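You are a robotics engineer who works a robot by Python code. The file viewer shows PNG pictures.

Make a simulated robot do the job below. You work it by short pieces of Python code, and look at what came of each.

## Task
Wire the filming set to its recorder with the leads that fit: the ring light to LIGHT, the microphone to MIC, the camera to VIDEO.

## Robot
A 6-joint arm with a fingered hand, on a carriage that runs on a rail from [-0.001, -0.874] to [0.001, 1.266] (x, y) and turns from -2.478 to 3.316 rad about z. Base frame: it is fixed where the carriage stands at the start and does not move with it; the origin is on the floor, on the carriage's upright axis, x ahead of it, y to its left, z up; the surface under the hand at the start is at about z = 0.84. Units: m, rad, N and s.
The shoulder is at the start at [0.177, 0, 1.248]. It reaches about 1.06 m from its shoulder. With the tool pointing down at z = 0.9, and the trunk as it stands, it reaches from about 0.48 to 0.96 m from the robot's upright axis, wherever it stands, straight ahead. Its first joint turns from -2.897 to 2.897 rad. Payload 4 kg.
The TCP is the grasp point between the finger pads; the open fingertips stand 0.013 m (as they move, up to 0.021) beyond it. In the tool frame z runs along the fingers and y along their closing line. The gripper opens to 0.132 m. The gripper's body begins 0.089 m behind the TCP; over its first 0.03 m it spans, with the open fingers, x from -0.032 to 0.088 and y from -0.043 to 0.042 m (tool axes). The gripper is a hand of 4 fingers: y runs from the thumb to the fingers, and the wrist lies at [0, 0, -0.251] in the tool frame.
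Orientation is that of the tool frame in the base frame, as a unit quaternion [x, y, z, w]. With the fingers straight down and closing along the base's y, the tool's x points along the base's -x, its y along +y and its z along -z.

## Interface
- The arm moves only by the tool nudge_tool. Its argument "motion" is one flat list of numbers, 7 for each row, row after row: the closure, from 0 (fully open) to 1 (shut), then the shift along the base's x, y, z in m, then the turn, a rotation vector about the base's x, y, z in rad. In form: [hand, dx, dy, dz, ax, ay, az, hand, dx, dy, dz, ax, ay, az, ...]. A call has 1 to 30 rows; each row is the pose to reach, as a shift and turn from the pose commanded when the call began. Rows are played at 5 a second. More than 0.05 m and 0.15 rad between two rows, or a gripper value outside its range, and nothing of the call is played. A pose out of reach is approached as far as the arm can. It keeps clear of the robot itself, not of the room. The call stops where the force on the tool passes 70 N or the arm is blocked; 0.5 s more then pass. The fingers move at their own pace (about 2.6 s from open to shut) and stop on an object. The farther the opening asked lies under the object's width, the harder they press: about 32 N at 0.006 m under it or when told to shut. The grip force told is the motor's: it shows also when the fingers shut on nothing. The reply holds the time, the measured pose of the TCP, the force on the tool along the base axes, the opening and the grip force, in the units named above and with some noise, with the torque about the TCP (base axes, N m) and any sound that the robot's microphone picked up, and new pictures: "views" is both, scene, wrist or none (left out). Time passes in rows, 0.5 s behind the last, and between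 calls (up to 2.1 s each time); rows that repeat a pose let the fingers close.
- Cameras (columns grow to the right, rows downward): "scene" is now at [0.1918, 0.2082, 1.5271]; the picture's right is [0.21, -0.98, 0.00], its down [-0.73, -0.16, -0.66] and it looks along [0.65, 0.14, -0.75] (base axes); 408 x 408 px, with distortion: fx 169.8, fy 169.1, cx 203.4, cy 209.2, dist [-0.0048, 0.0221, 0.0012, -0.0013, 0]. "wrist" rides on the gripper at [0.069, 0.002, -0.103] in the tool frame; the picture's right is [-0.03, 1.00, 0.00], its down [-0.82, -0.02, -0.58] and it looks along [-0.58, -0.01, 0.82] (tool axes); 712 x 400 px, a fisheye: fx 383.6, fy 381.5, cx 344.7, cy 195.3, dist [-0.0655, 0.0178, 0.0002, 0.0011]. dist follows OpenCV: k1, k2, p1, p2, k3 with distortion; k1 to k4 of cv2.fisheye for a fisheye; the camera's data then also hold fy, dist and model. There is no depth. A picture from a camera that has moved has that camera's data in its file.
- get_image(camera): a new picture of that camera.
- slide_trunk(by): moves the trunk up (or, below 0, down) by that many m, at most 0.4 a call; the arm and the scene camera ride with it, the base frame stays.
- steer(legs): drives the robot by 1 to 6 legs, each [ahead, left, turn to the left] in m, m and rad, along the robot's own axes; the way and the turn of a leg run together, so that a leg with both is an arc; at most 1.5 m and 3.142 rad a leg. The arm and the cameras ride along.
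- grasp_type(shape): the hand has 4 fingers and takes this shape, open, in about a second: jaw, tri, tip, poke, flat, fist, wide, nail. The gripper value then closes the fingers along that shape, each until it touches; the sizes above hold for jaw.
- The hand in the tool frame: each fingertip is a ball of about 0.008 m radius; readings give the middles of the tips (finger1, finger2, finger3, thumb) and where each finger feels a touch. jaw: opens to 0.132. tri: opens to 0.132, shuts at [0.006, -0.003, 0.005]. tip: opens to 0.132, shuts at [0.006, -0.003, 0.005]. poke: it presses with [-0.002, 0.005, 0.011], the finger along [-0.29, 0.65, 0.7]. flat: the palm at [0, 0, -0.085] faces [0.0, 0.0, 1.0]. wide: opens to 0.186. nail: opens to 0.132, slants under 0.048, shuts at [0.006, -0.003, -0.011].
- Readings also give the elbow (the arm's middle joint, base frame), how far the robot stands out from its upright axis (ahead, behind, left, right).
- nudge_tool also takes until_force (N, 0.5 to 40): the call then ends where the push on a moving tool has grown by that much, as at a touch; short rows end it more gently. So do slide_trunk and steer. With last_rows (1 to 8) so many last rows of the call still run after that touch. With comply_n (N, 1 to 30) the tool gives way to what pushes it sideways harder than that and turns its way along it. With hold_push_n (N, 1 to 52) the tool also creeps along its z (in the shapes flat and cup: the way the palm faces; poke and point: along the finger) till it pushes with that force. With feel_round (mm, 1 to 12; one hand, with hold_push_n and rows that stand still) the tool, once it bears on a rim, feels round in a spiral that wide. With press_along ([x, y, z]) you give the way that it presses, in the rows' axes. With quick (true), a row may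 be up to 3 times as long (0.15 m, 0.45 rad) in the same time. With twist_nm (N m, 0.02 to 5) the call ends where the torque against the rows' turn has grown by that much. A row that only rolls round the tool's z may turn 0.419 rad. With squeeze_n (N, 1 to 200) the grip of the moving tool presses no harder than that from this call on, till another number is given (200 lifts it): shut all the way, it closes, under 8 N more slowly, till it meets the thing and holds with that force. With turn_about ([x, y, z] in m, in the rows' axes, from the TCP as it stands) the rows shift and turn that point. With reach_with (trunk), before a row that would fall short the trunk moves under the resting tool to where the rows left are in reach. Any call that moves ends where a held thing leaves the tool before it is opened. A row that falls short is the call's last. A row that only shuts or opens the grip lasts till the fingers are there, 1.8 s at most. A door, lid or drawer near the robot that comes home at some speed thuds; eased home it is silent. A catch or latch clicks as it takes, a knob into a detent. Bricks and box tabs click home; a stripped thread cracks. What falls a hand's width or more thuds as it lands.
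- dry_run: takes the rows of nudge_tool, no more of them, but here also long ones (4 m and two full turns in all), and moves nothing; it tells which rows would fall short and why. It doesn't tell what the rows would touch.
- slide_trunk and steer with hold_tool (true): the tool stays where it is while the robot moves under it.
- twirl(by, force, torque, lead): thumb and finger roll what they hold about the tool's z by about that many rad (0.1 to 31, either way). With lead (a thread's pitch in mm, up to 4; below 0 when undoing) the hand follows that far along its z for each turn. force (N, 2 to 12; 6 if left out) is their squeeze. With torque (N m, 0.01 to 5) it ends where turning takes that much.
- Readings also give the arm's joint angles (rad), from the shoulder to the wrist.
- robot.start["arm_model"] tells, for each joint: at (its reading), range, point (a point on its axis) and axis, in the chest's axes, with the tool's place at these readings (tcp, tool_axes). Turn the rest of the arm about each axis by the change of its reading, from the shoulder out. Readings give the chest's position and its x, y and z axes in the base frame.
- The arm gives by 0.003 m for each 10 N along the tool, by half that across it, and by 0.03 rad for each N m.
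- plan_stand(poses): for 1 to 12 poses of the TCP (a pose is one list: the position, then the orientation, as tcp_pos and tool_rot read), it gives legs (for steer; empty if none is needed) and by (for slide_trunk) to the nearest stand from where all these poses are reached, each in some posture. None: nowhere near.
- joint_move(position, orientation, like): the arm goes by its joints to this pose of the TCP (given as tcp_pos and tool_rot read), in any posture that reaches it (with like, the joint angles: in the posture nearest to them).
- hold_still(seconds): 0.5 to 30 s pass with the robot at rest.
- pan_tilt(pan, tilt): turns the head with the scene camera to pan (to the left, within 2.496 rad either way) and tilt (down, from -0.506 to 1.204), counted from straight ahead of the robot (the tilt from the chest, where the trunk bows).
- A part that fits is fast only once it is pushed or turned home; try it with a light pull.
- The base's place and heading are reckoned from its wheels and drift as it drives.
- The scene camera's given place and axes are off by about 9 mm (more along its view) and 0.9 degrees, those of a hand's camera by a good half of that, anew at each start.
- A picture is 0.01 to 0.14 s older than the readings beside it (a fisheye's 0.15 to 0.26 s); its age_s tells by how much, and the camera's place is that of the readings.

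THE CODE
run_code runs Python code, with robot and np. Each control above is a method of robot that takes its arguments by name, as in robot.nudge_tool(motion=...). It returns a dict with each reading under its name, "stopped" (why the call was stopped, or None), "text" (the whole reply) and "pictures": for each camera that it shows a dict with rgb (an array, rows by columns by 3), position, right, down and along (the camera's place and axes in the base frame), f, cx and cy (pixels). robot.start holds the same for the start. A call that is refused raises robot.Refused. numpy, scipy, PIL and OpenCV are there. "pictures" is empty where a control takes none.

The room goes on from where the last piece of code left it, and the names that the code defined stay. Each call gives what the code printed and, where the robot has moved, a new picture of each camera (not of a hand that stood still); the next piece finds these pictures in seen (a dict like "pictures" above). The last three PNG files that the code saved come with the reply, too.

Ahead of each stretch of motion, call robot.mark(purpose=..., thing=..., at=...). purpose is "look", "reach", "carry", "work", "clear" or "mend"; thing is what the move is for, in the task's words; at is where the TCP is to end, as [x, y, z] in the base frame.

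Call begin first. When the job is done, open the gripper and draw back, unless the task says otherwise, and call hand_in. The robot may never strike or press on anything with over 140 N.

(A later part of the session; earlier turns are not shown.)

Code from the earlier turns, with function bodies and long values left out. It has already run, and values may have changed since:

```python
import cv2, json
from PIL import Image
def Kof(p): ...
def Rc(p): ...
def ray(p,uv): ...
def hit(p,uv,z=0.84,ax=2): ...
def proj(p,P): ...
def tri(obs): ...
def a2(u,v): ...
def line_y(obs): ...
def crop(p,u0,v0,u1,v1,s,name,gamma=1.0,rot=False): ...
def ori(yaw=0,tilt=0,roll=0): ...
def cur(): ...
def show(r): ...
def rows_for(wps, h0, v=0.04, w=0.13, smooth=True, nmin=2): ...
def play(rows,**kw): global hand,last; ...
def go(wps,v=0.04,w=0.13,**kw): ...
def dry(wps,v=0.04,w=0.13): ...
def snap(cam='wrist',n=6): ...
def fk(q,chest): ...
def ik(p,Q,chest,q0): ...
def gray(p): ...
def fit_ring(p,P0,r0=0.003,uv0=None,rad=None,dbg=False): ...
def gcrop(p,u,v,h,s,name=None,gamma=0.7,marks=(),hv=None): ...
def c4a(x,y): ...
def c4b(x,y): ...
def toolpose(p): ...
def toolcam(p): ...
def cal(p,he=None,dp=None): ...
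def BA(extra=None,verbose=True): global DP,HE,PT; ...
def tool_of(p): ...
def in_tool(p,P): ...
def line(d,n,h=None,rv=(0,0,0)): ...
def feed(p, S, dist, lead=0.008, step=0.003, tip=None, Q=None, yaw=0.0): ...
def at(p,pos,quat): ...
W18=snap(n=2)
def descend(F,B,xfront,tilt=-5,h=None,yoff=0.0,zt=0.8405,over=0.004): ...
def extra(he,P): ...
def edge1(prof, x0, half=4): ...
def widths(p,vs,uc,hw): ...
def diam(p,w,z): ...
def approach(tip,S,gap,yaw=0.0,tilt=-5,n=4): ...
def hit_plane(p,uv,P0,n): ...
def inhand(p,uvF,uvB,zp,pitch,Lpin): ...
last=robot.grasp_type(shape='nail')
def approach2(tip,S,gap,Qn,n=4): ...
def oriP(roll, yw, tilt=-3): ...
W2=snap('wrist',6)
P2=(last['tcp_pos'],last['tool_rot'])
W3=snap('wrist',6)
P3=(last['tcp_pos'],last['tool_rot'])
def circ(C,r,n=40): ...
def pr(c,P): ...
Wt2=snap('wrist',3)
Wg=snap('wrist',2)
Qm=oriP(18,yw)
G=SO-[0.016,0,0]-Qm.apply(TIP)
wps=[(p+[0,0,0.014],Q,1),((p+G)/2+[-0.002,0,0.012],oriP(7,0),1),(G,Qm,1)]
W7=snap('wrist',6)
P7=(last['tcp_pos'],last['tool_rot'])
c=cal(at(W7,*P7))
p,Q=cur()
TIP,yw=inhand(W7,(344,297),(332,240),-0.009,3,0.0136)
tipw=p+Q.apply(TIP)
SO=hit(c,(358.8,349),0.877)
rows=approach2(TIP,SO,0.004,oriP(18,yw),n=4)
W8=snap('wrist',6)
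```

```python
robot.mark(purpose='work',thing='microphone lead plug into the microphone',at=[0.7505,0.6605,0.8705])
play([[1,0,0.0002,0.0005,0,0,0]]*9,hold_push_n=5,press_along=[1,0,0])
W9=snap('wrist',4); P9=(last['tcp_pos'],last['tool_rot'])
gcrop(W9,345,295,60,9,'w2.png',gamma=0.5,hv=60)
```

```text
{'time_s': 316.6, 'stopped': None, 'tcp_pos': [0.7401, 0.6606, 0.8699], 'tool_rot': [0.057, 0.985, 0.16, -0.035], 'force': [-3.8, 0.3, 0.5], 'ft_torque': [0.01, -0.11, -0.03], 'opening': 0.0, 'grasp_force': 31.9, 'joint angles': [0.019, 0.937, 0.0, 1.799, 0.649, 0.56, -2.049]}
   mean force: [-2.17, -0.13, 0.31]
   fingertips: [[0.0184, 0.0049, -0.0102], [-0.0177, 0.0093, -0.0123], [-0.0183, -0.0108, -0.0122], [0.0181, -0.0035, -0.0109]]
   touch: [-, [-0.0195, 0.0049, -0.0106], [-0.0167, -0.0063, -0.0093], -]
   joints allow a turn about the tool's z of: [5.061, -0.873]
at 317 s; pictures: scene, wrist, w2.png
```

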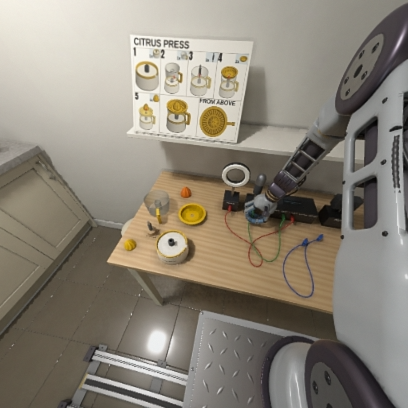

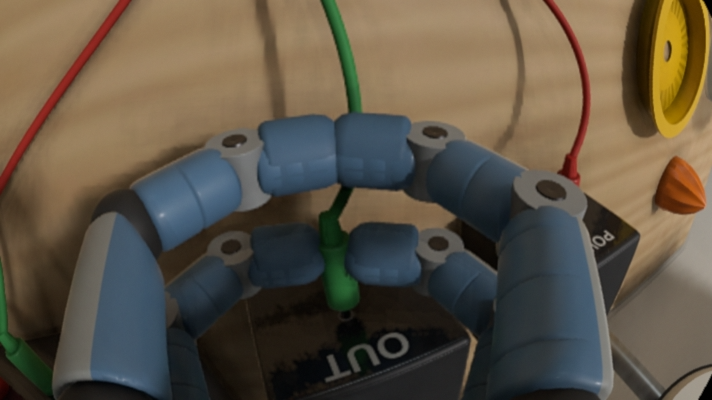

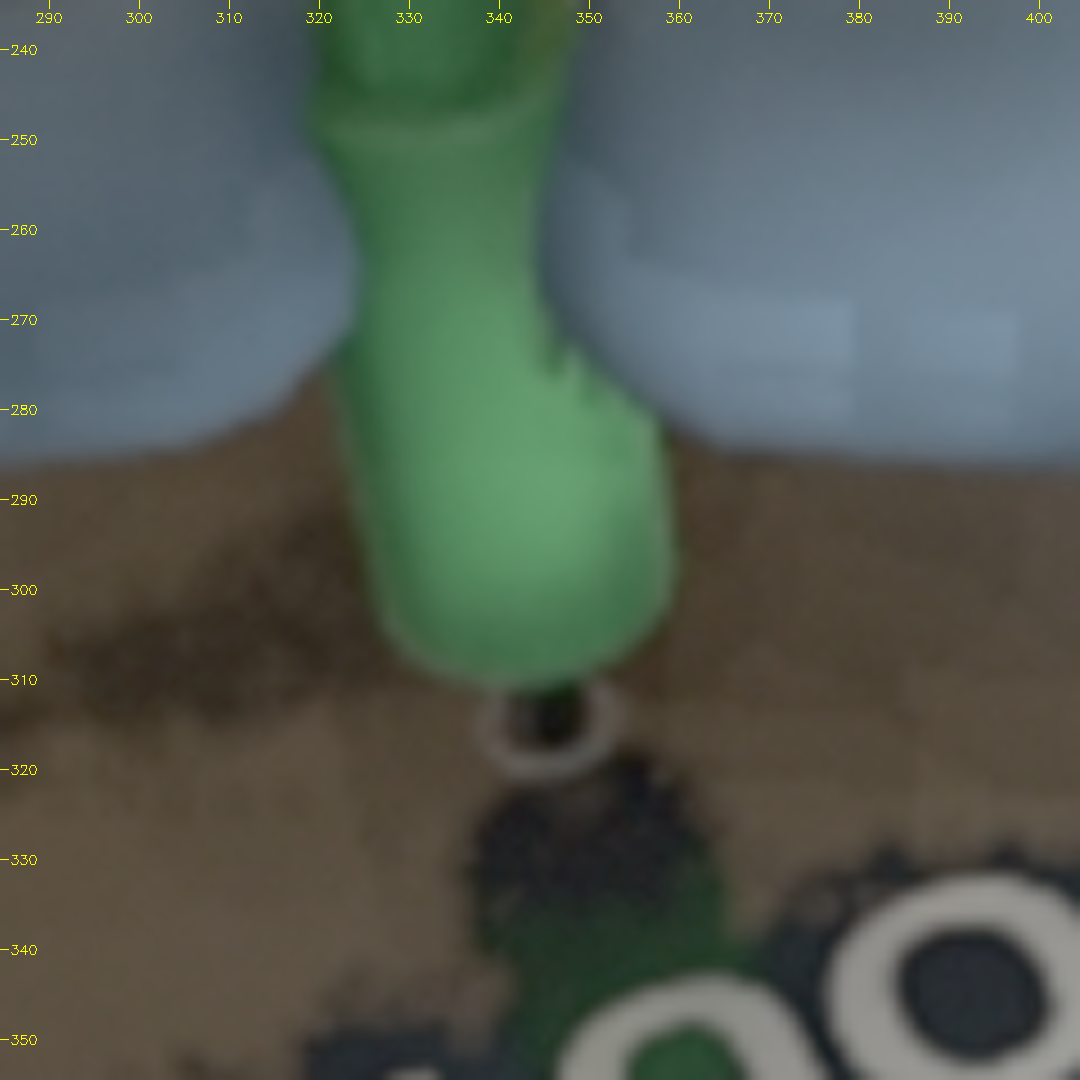

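```python
play([[1,0,0,0,0,0,0]]*12,hold_push_n=13,press_along=[1,0,0])
W9=snap('wrist',4); P9=(last['tcp_pos'],last['tool_rot'])
gcrop(W9,345,295,60,9,'w2.png',gamma=0.5,hv=60)
gcrop(snap('scene',3),265,195,40,12,'s1.png',gamma=0.7)
```

```text
{'time_s': 319.2, 'stopped': None, 'tcp_pos': [0.7472, 0.6614, 0.8701], 'tool_rot': [0.057, 0.985, 0.161, -0.037], 'force': [-12.9, -0.5, 1.8], 'ft_torque': [-0.02, -0.15, -0.08], 'opening': 0.0, 'grasp_force': 31.7, 'joint angles': [0.019, 0.944, 0.0, 1.777, 0.634, 0.574, -2.03]}
   mean force: [-9.29, -0.02, 1.1]
   fingertips: [[0.0184, 0.0049, -0.0102], [-0.0177, 0.0093, -0.0123], [-0.0183, -0.0108, -0.0122], [0.0181, -0.0035, -0.0109]]
   touch: [-, [-0.0195, 0.0048, -0.0107], [-0.019, -0.0057, -0.0104], -]
   joints allow a turn about the tool's z of: [5.061, -0.873]
at 319 s; pictures: scene, wrist, w2.png, s1.png
```

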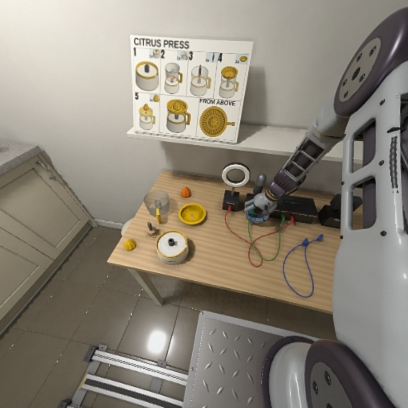

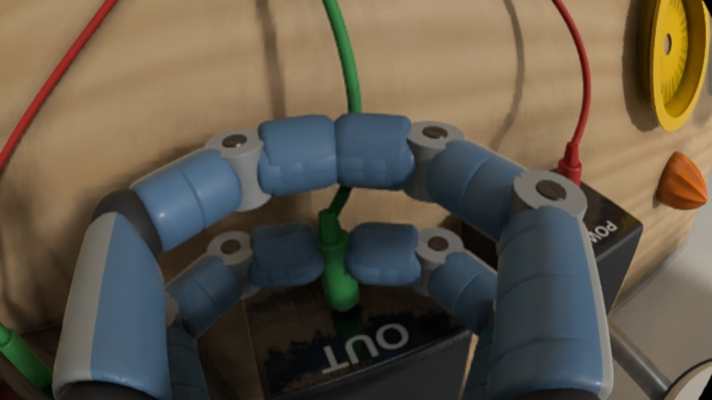

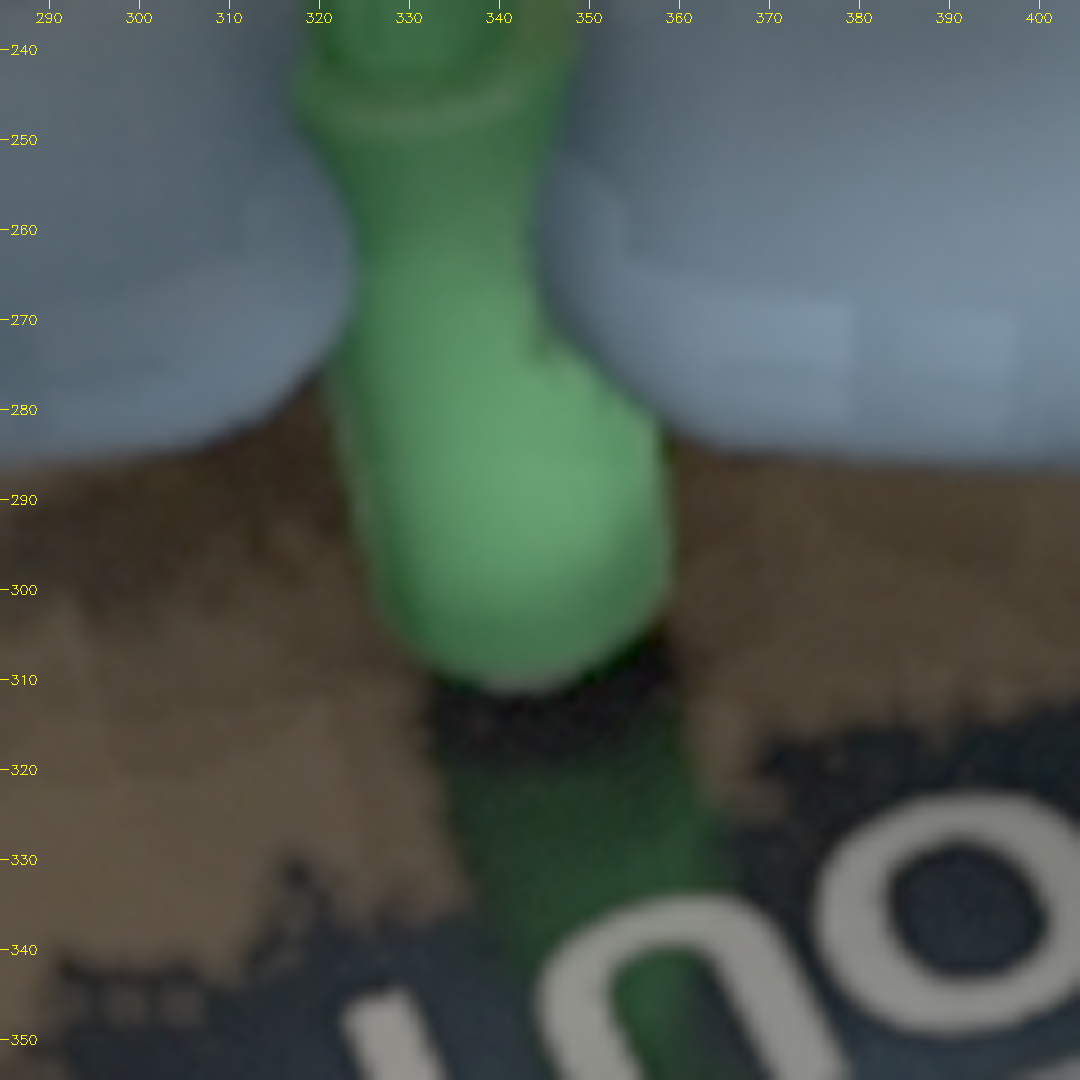

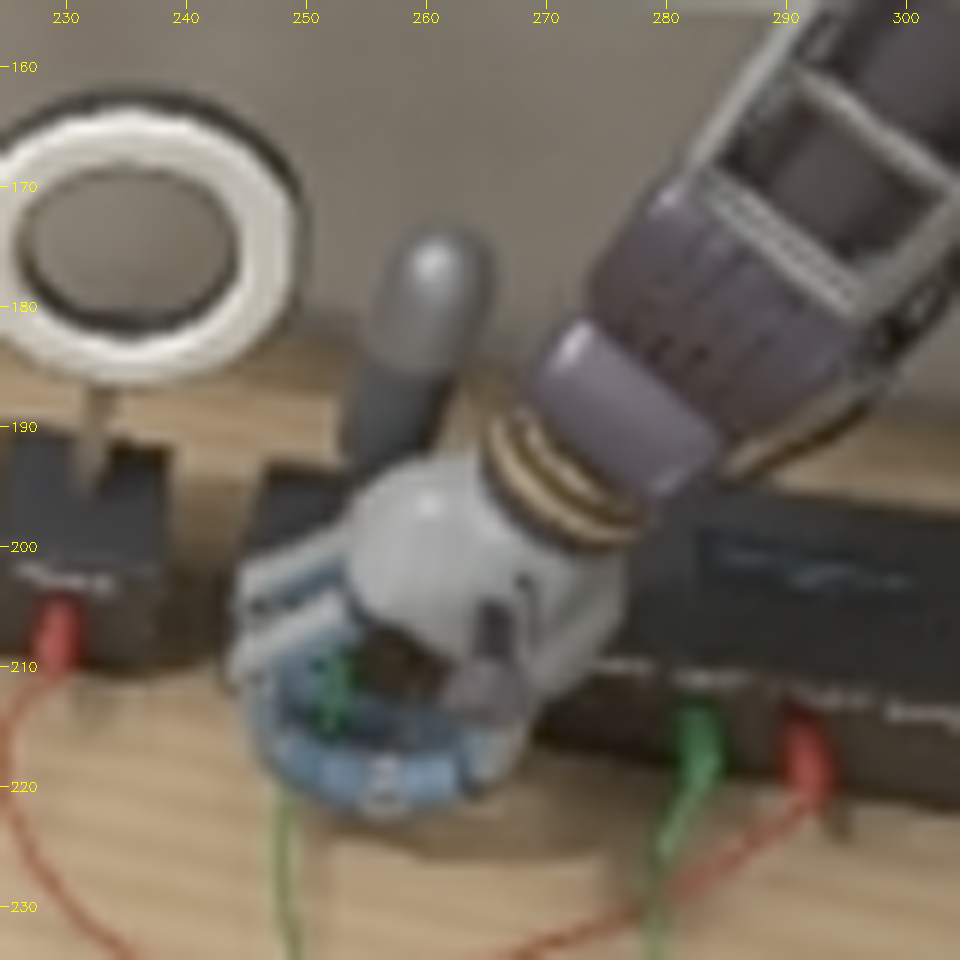

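```python
play([[1,0,0,0.0003,0,0,0]]*7,hold_push_n=18,press_along=[1,0,0])
W9=snap('wrist',4); P9=(last['tcp_pos'],last['tool_rot'])
gcrop(W9,345,295,60,9,'w2.png',gamma=0.5,hv=60)
```

```text
{'time_s': 320.8, 'stopped': None, 'tcp_pos': [0.7515, 0.6616, 0.8713], 'tool_rot': [0.057, 0.985, 0.162, -0.036], 'force': [-18.2, -0.2, 2.5], 'ft_torque': [-0.03, -0.22, -0.09], 'opening': 0.0, 'grasp_force': 32.2, 'joint angles': [0.019, 0.949, 0.0, 1.763, 0.625, 0.581, -2.023]}
   mean force: [-14.2, -0.33, 2.31]
   fingertips: [[0.0184, 0.0049, -0.0102], [-0.0177, 0.0093, -0.0123], [-0.0183, -0.0108, -0.0122], [0.0181, -0.0035, -0.0109]]
   touch: [-, [-0.0194, 0.0054, -0.0114], [-0.0179, -0.0058, -0.0099], -]
   joints allow a turn about the tool's z of: [4.887, -0.873]
   heard: snap
at 321 s; pictures: scene, wrist, w2.png
```

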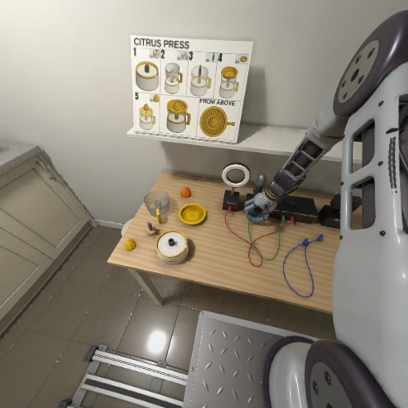

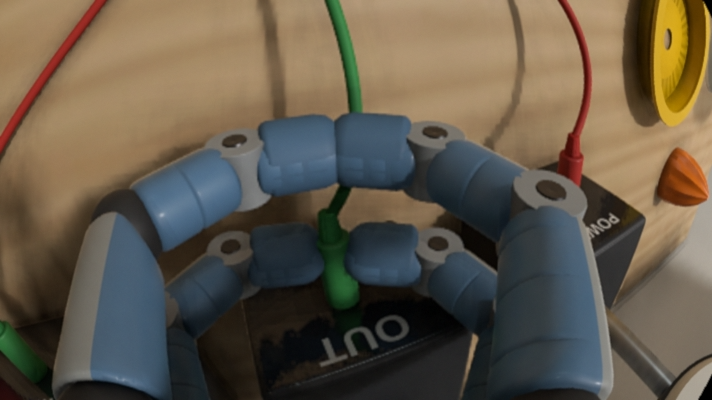

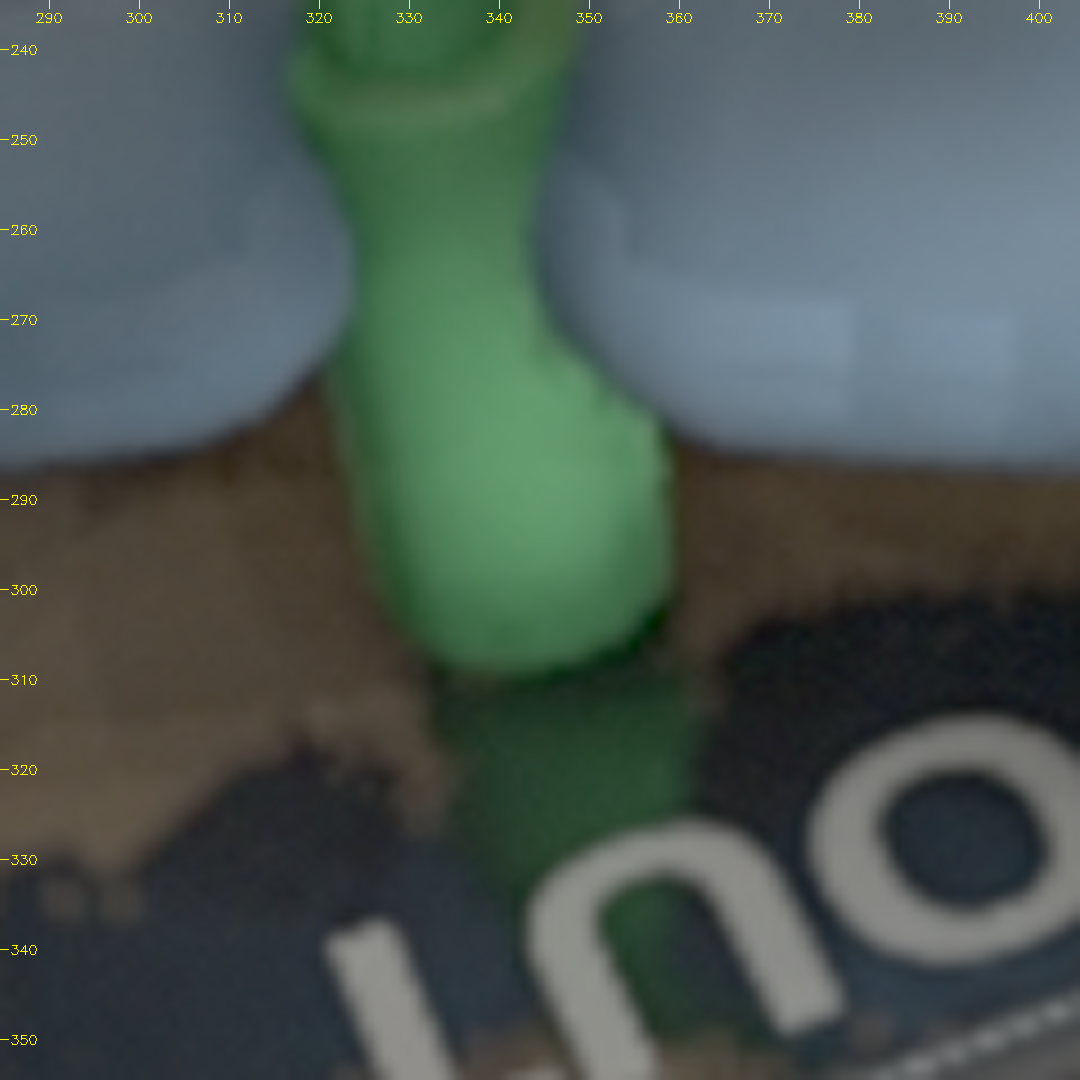

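```python
rows=np.vstack([line([-0.0088,0,0.0],5),[[1,-0.0088,0,0,0,0,0]]*2])
play(rows)
W10=snap('wrist',4)
Image.fromarray(np.hstack([gcrop(W9,345,300,50,6,gamma=0.5,hv=60),gcrop(W10,345,300,50,6,gamma=0.5,hv=60)])).save('w2.png')
S2=snap('scene',6); gcrop(S2,305,255,50,10,'s1.png',gamma=0.8)
```

```text
{'time_s': 322.3, 'stopped': None, 'tcp_pos': [0.7501, 0.6611, 0.8715], 'tool_rot': [0.056, 0.985, 0.16, -0.034], 'force': [2.8, 1.3, -1.1], 'ft_torque': [0.02, 0.01, 0.06], 'opening': 0.0, 'grasp_force': 31.8, 'joint angles': [0.019, 0.944, 0.0, 1.772, 0.63, 0.574, -2.03]}
   mean force: [1.72, 0.75, 0.0]
   fingertips: [[0.0184, 0.0049, -0.0102], [-0.0177, 0.0093, -0.0123], [-0.0183, -0.0108, -0.0122], [0.0181, -0.0035, -0.0109]]
   touch: [-, [-0.0198, 0.0053, -0.0098], [-0.017, -0.006, -0.0097], -]
   joints allow a turn about the tool's z of: [5.061, -0.873]
at 322 s; pictures: scene, wrist, w2.png, s1.png
```

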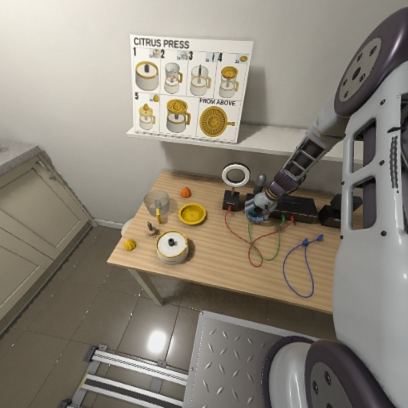

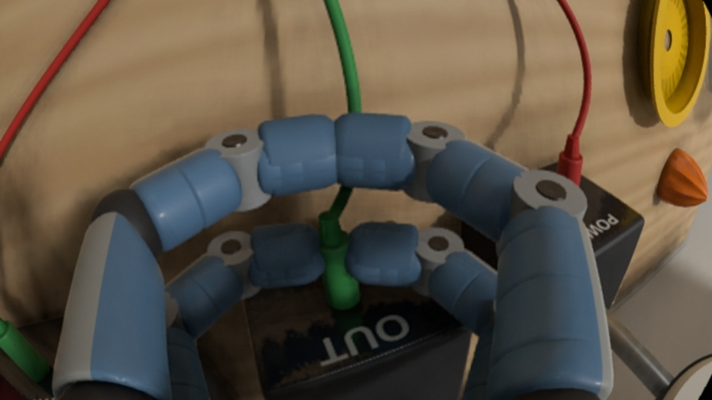

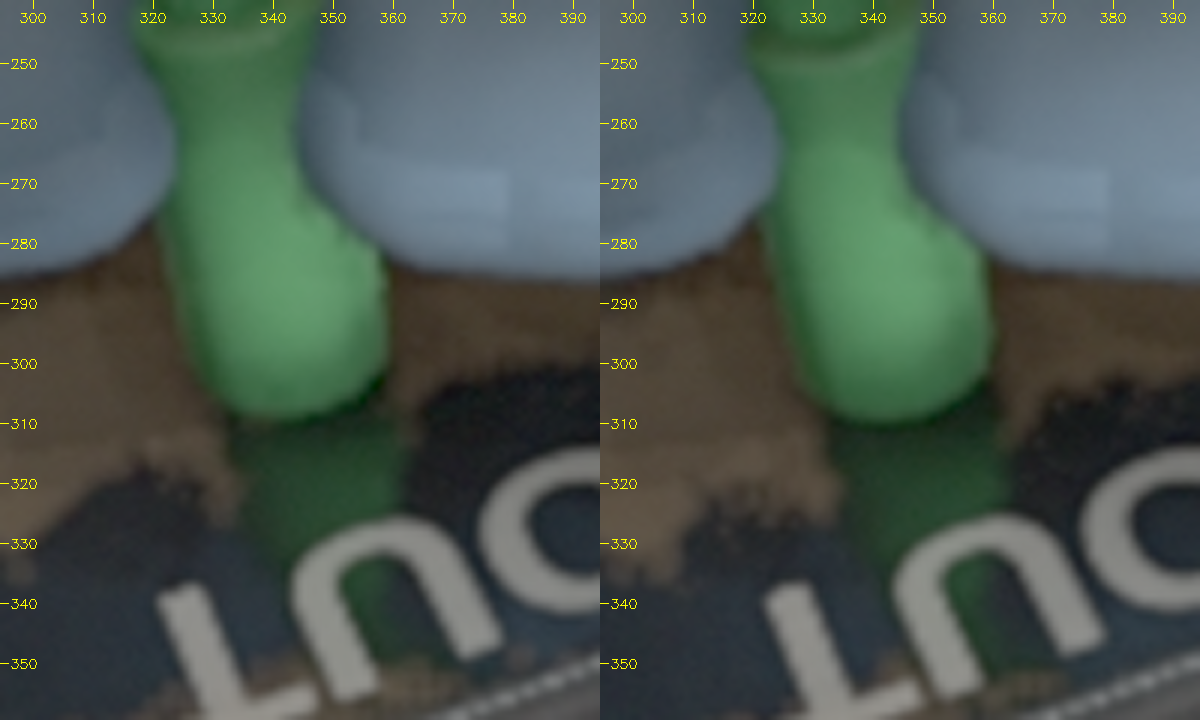

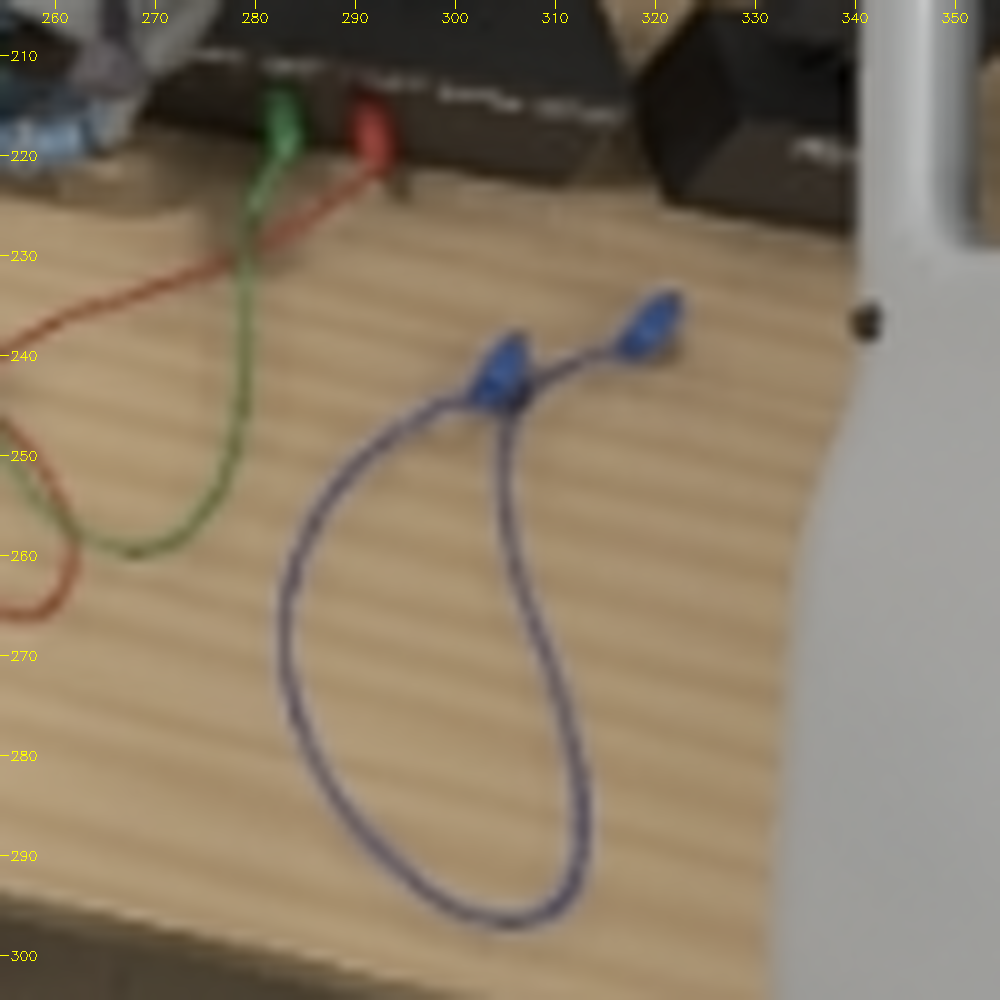

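```python
play([[1,-0.0006,0,0,0,0,0]]+[[1,-0.0013,0,0,0,0,0]]*3)
W11=snap('wrist',3)
Image.fromarray(np.hstack([gcrop(W9,345,300,50,6,gamma=0.5,hv=60),gcrop(W11,345,300,50,6,gamma=0.5,hv=60)])).save('w2.png')
gcrop(W2,140,90,70,8,'a.png',gamma=0.6,hv=85)
gcrop(W3,70,280,70,6,'b.png',gamma=0.45,hv=115)
```

```text
{'time_s': 323.2, 'stopped': None, 'tcp_pos': [0.7499, 0.6608, 0.8717], 'tool_rot': [0.055, 0.985, 0.161, -0.033], 'force': [4.8, 1.2, -0.1], 'ft_torque': [0.0, 0.03, 0.1], 'opening': 0.0, 'grasp_force': 32.0, 'joint angles': [0.019, 0.944, 0.0, 1.773, 0.63, 0.574, -2.032]}
   mean force: [5.08, 0.57, -0.54]
   fingertips: [[0.0184, 0.0049, -0.0102], [-0.0177, 0.0093, -0.0123], [-0.0183, -0.0108, -0.0122], [0.0181, -0.0035, -0.0109]]
   touch: [-, [-0.0194, 0.0049, -0.0106], [-0.0168, -0.0062, -0.0103], -]
   joints allow a turn about the tool's z of: [5.061, -0.873]
at 323 s; pictures: scene, wrist, w2.png, a.png, b.png
```

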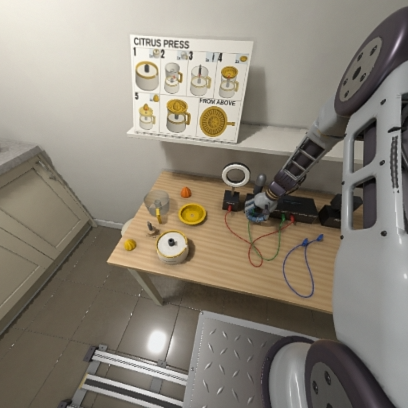

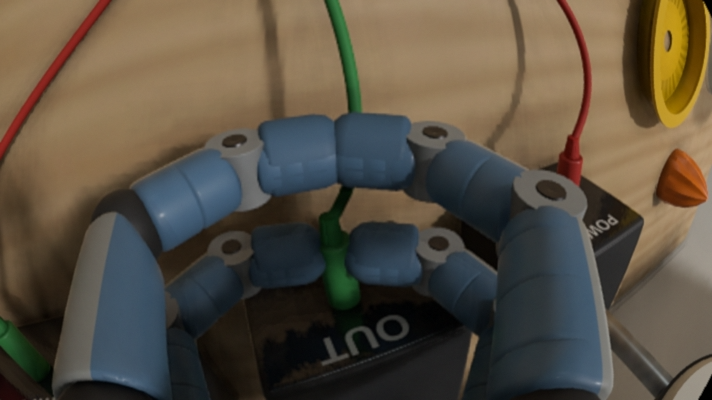

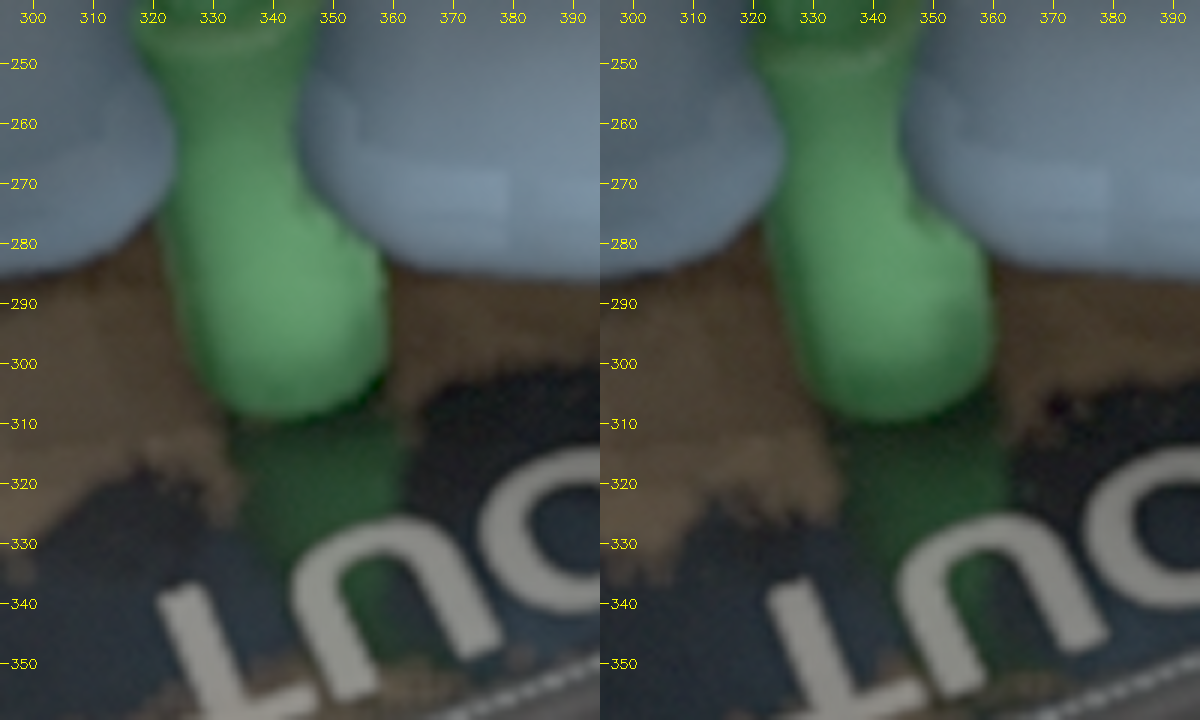

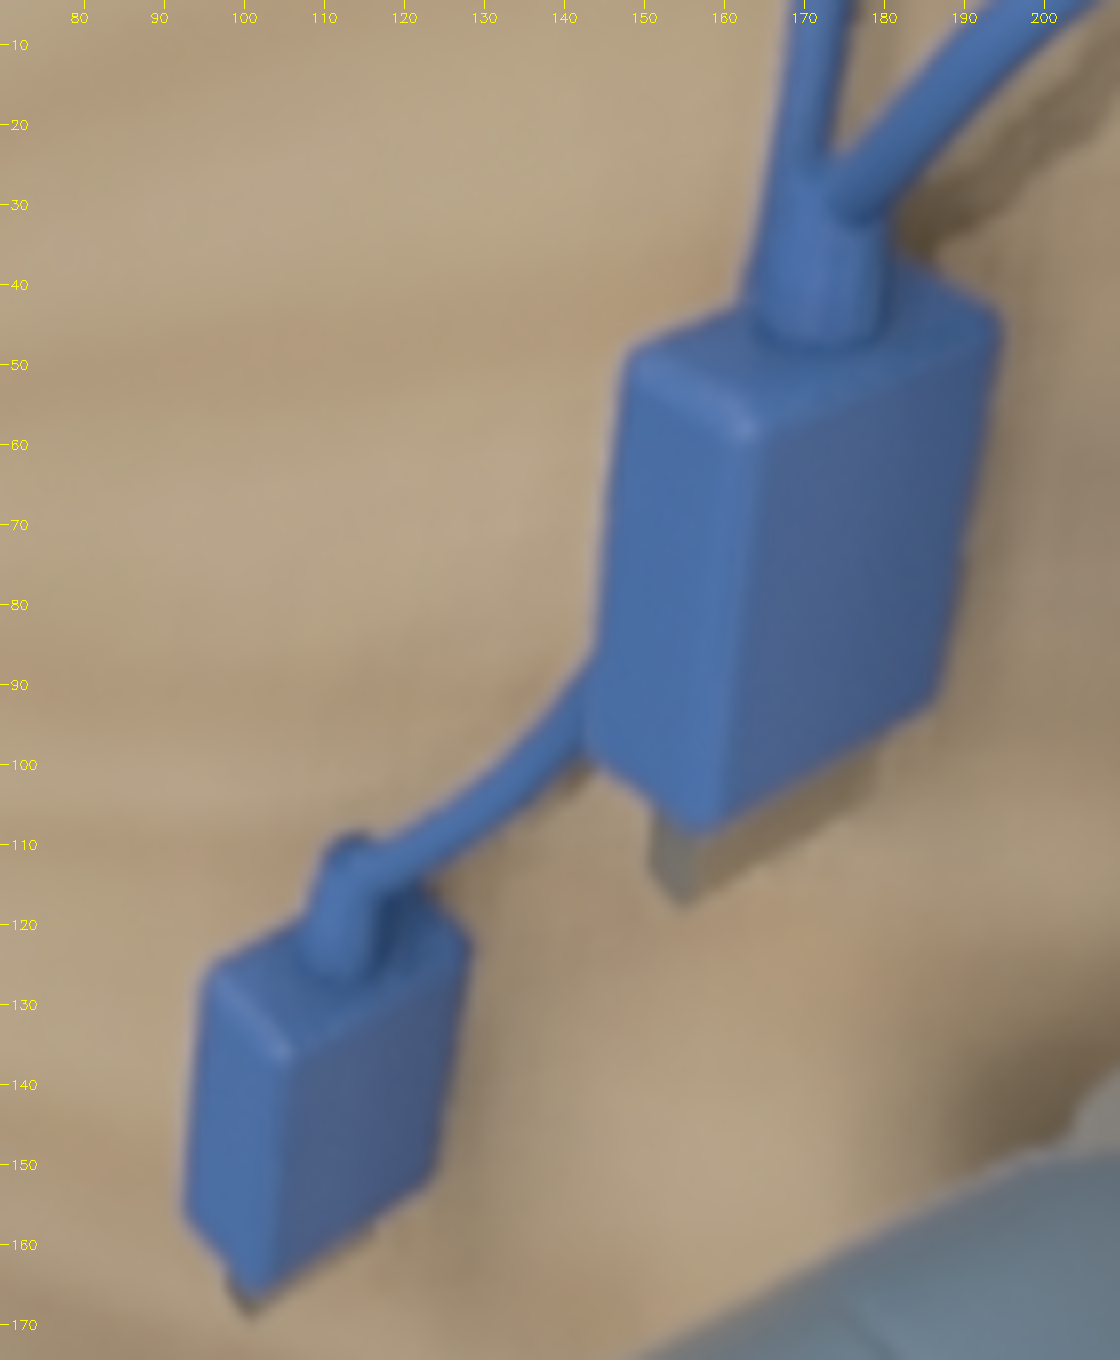

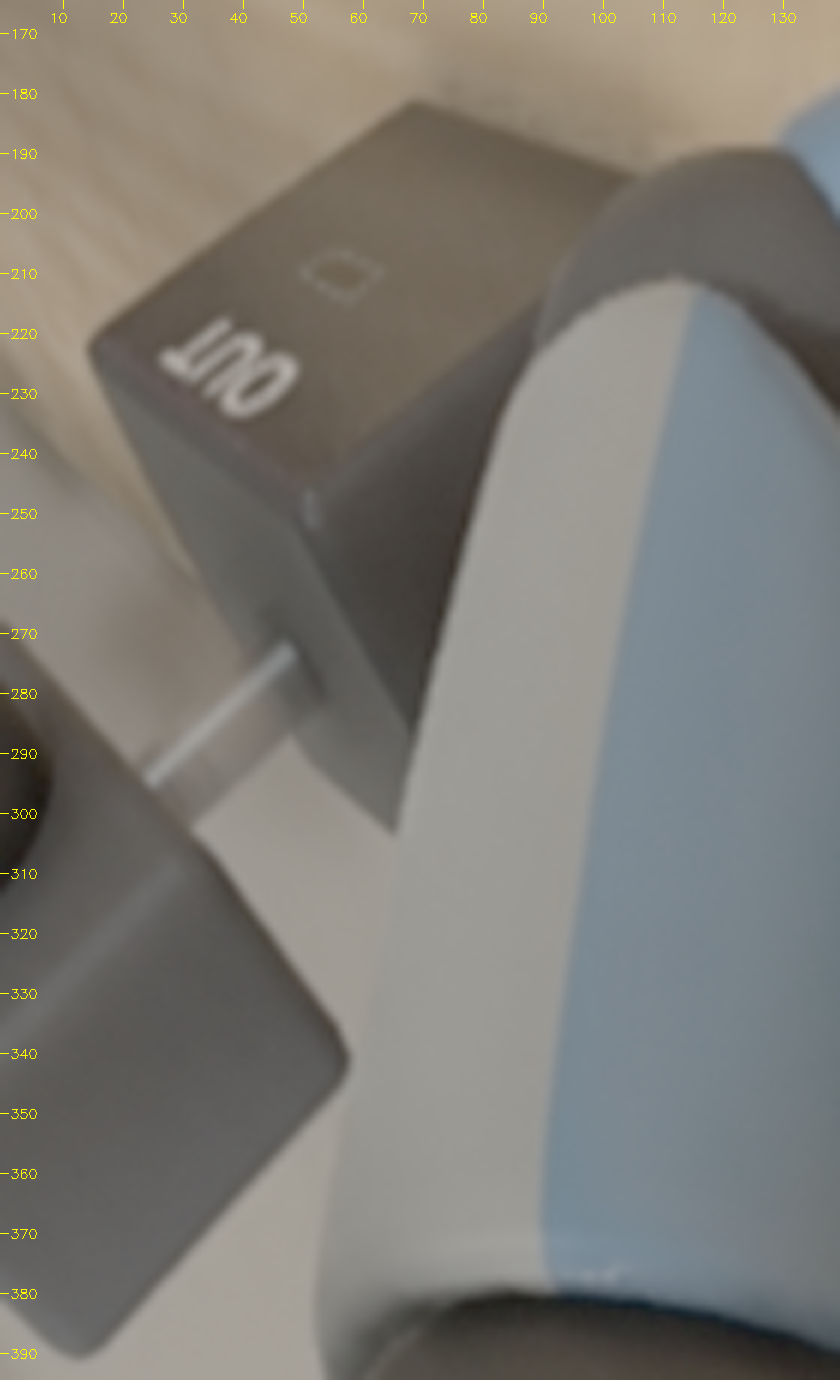

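```python
c=cal(at(W2,*P2))
for nm,top,bot in [('A',[(95,126),(105.5,136.5),(101.5,167),(92.3,156)],[(128.8,122),(123.8,152.5)]),('B',[(147.7,48.3),(163,58),(157,109.3),(142.5,98)],[(195,44),(186.7,92.5)])]:
    T_=np.array([hit(c,uv,0.860) for uv in top]); B_=np.array([hit(c,uv,0.84) for uv in bot]); print(nm,T_.round(4),B_.round(4))
    u=(T_[2]+T_[3]-T_[0]-T_[1])/2; print(T_.mean(0),np.linalg.norm(u),np.degrees(np.arctan2(u[1],u[0])),np.linalg.norm(T_[1]-T_[0]))
c=cal(at(W3,*P3)); print('cam OUT',hit(c,(56.5,210.3),0.877), [hit(c,uv,0.793,0).round(4) for uv in [(49.5,210),(56.5,205.7),(63.7,209.3),(57.5,215)]])
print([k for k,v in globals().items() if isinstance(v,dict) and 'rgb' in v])
```

```text
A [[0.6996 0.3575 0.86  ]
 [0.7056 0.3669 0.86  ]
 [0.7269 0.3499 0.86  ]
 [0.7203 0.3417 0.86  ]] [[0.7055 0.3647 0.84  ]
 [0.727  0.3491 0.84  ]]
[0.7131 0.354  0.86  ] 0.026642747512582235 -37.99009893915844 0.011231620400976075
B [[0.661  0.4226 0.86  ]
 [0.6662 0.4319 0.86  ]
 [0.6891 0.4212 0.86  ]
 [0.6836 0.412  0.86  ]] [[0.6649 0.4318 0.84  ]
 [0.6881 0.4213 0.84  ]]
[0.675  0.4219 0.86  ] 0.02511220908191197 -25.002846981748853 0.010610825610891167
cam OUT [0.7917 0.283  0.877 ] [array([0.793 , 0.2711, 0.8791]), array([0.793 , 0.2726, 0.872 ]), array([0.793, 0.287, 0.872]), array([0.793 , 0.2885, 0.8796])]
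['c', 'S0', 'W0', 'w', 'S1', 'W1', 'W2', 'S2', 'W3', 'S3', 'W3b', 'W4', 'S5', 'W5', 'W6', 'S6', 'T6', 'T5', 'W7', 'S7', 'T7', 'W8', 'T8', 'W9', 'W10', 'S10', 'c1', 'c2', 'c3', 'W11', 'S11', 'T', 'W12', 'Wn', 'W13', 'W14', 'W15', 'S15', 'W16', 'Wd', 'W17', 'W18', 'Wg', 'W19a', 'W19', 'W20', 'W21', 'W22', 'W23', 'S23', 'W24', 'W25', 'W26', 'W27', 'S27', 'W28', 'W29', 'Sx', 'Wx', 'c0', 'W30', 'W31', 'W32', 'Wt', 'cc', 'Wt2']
at 323 s; pictures: none, as the robot has not moved
```

```python
names=['W0','W3b','W12','Wn','W13','W14','W15','W16','W17','W18','W19a','W19','W20','W21','W22','W23','W24','W25','W26','W27']
ims=[]
for n in names:
    im=cv2.resize(np.clip(np.asarray(globals()[n]['rgb'],np.float32),0,255).astype(np.uint8),(356,200)).copy(); cv2.putText(im,n,(5,20),0,0.7,(255,255,0),2); ims.append(im)
Image.fromarray(np.vstack([np.hstack(ims[i:i+4]) for i in range(0,20,4)])).save('a.png')
```

```text
at 323 s; pictures: a.png
```

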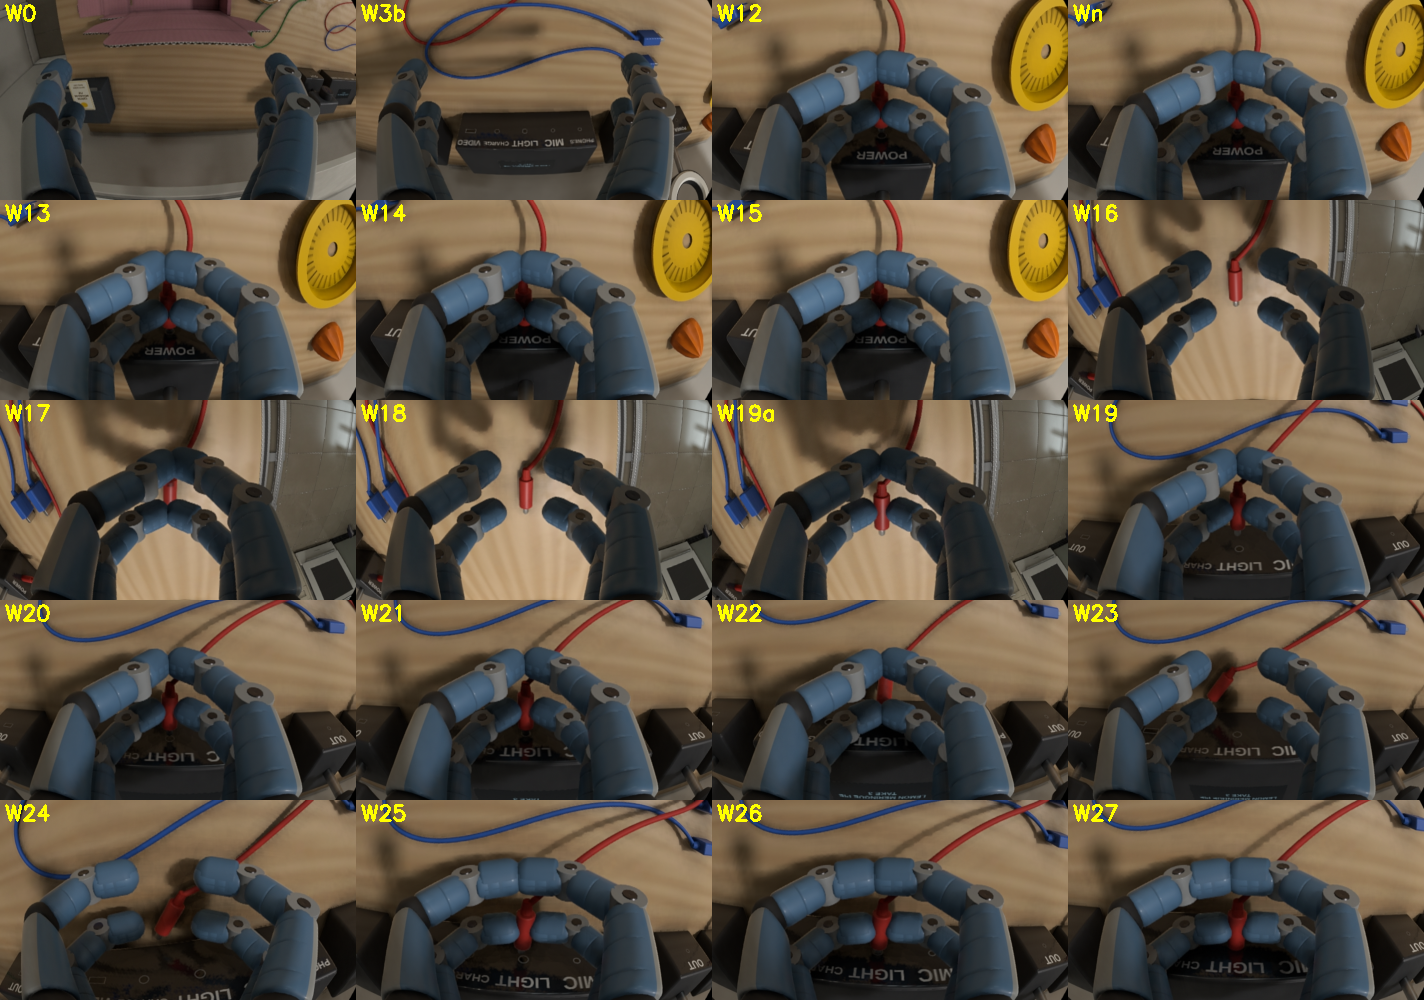

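```python
def rect(p,xt,y0=-0.06,y1=0.06,z0=-0.06,z1=0.025,s=7000):
    Tc=cal(toolcam(p)); ys=np.arange(y0,y1,1/s); zs=np.arange(z0,z1,1/s)
    Y,Z=np.meshgrid(ys,zs); P=np.stack([np.full_like(Y,xt),Y,Z],-1).reshape(-1,3)
    Pc=(P-Tc['position'])@Rc(Tc); K=np.array([[383.6,0,344.7],[0,381.5,195.3],[0,0,1]]); D=np.array([-0.0655,0.0178,0.0002,0.0011])
    uv,_=cv2.fisheye.projectPoints(Pc.reshape(-1,1,3),np.zeros(3),np.zeros(3),K,D); uv=uv.reshape(Y.shape+(2,)).astype(np.float32)
    im=cv2.remap(np.asarray(p['rgb'],np.float32),uv[...,0],uv[...,1],cv2.INTER_CUBIC); im=(np.clip(im/255,0,1)**0.6*255).astype(np.uint8).copy()
    for y in np.arange(y0,y1,0.01): cv2.line(im,(int((y-y0)*s),0),(int((y-y0)*s),im.shape[0]),(255,255,0),1); cv2.putText(im,'%d'%round(y*1000),(int((y-y0)*s)+2,12),0,0.4,(255,255,0),1)
    for z in np.arange(z0,z1,0.01): cv2.line(im,(0,int((z-z0)*s)),(im.shape[1],int((z-z0)*s)),(255,255,0),1); cv2.putText(im,'%d'%round(z*1000),(2,int((z-z0)*s)-2),0,0.4,(255,255,0),1)
    return im
Image.fromarray(np.vstack([np.hstack([rect(W18,0.018),rect(W18,0.0265)]),np.hstack([rect(Wt2,0.018),rect(Wt2,0.0265)])])).save('a.png')
```

```text
at 323 s; pictures: a.png
```

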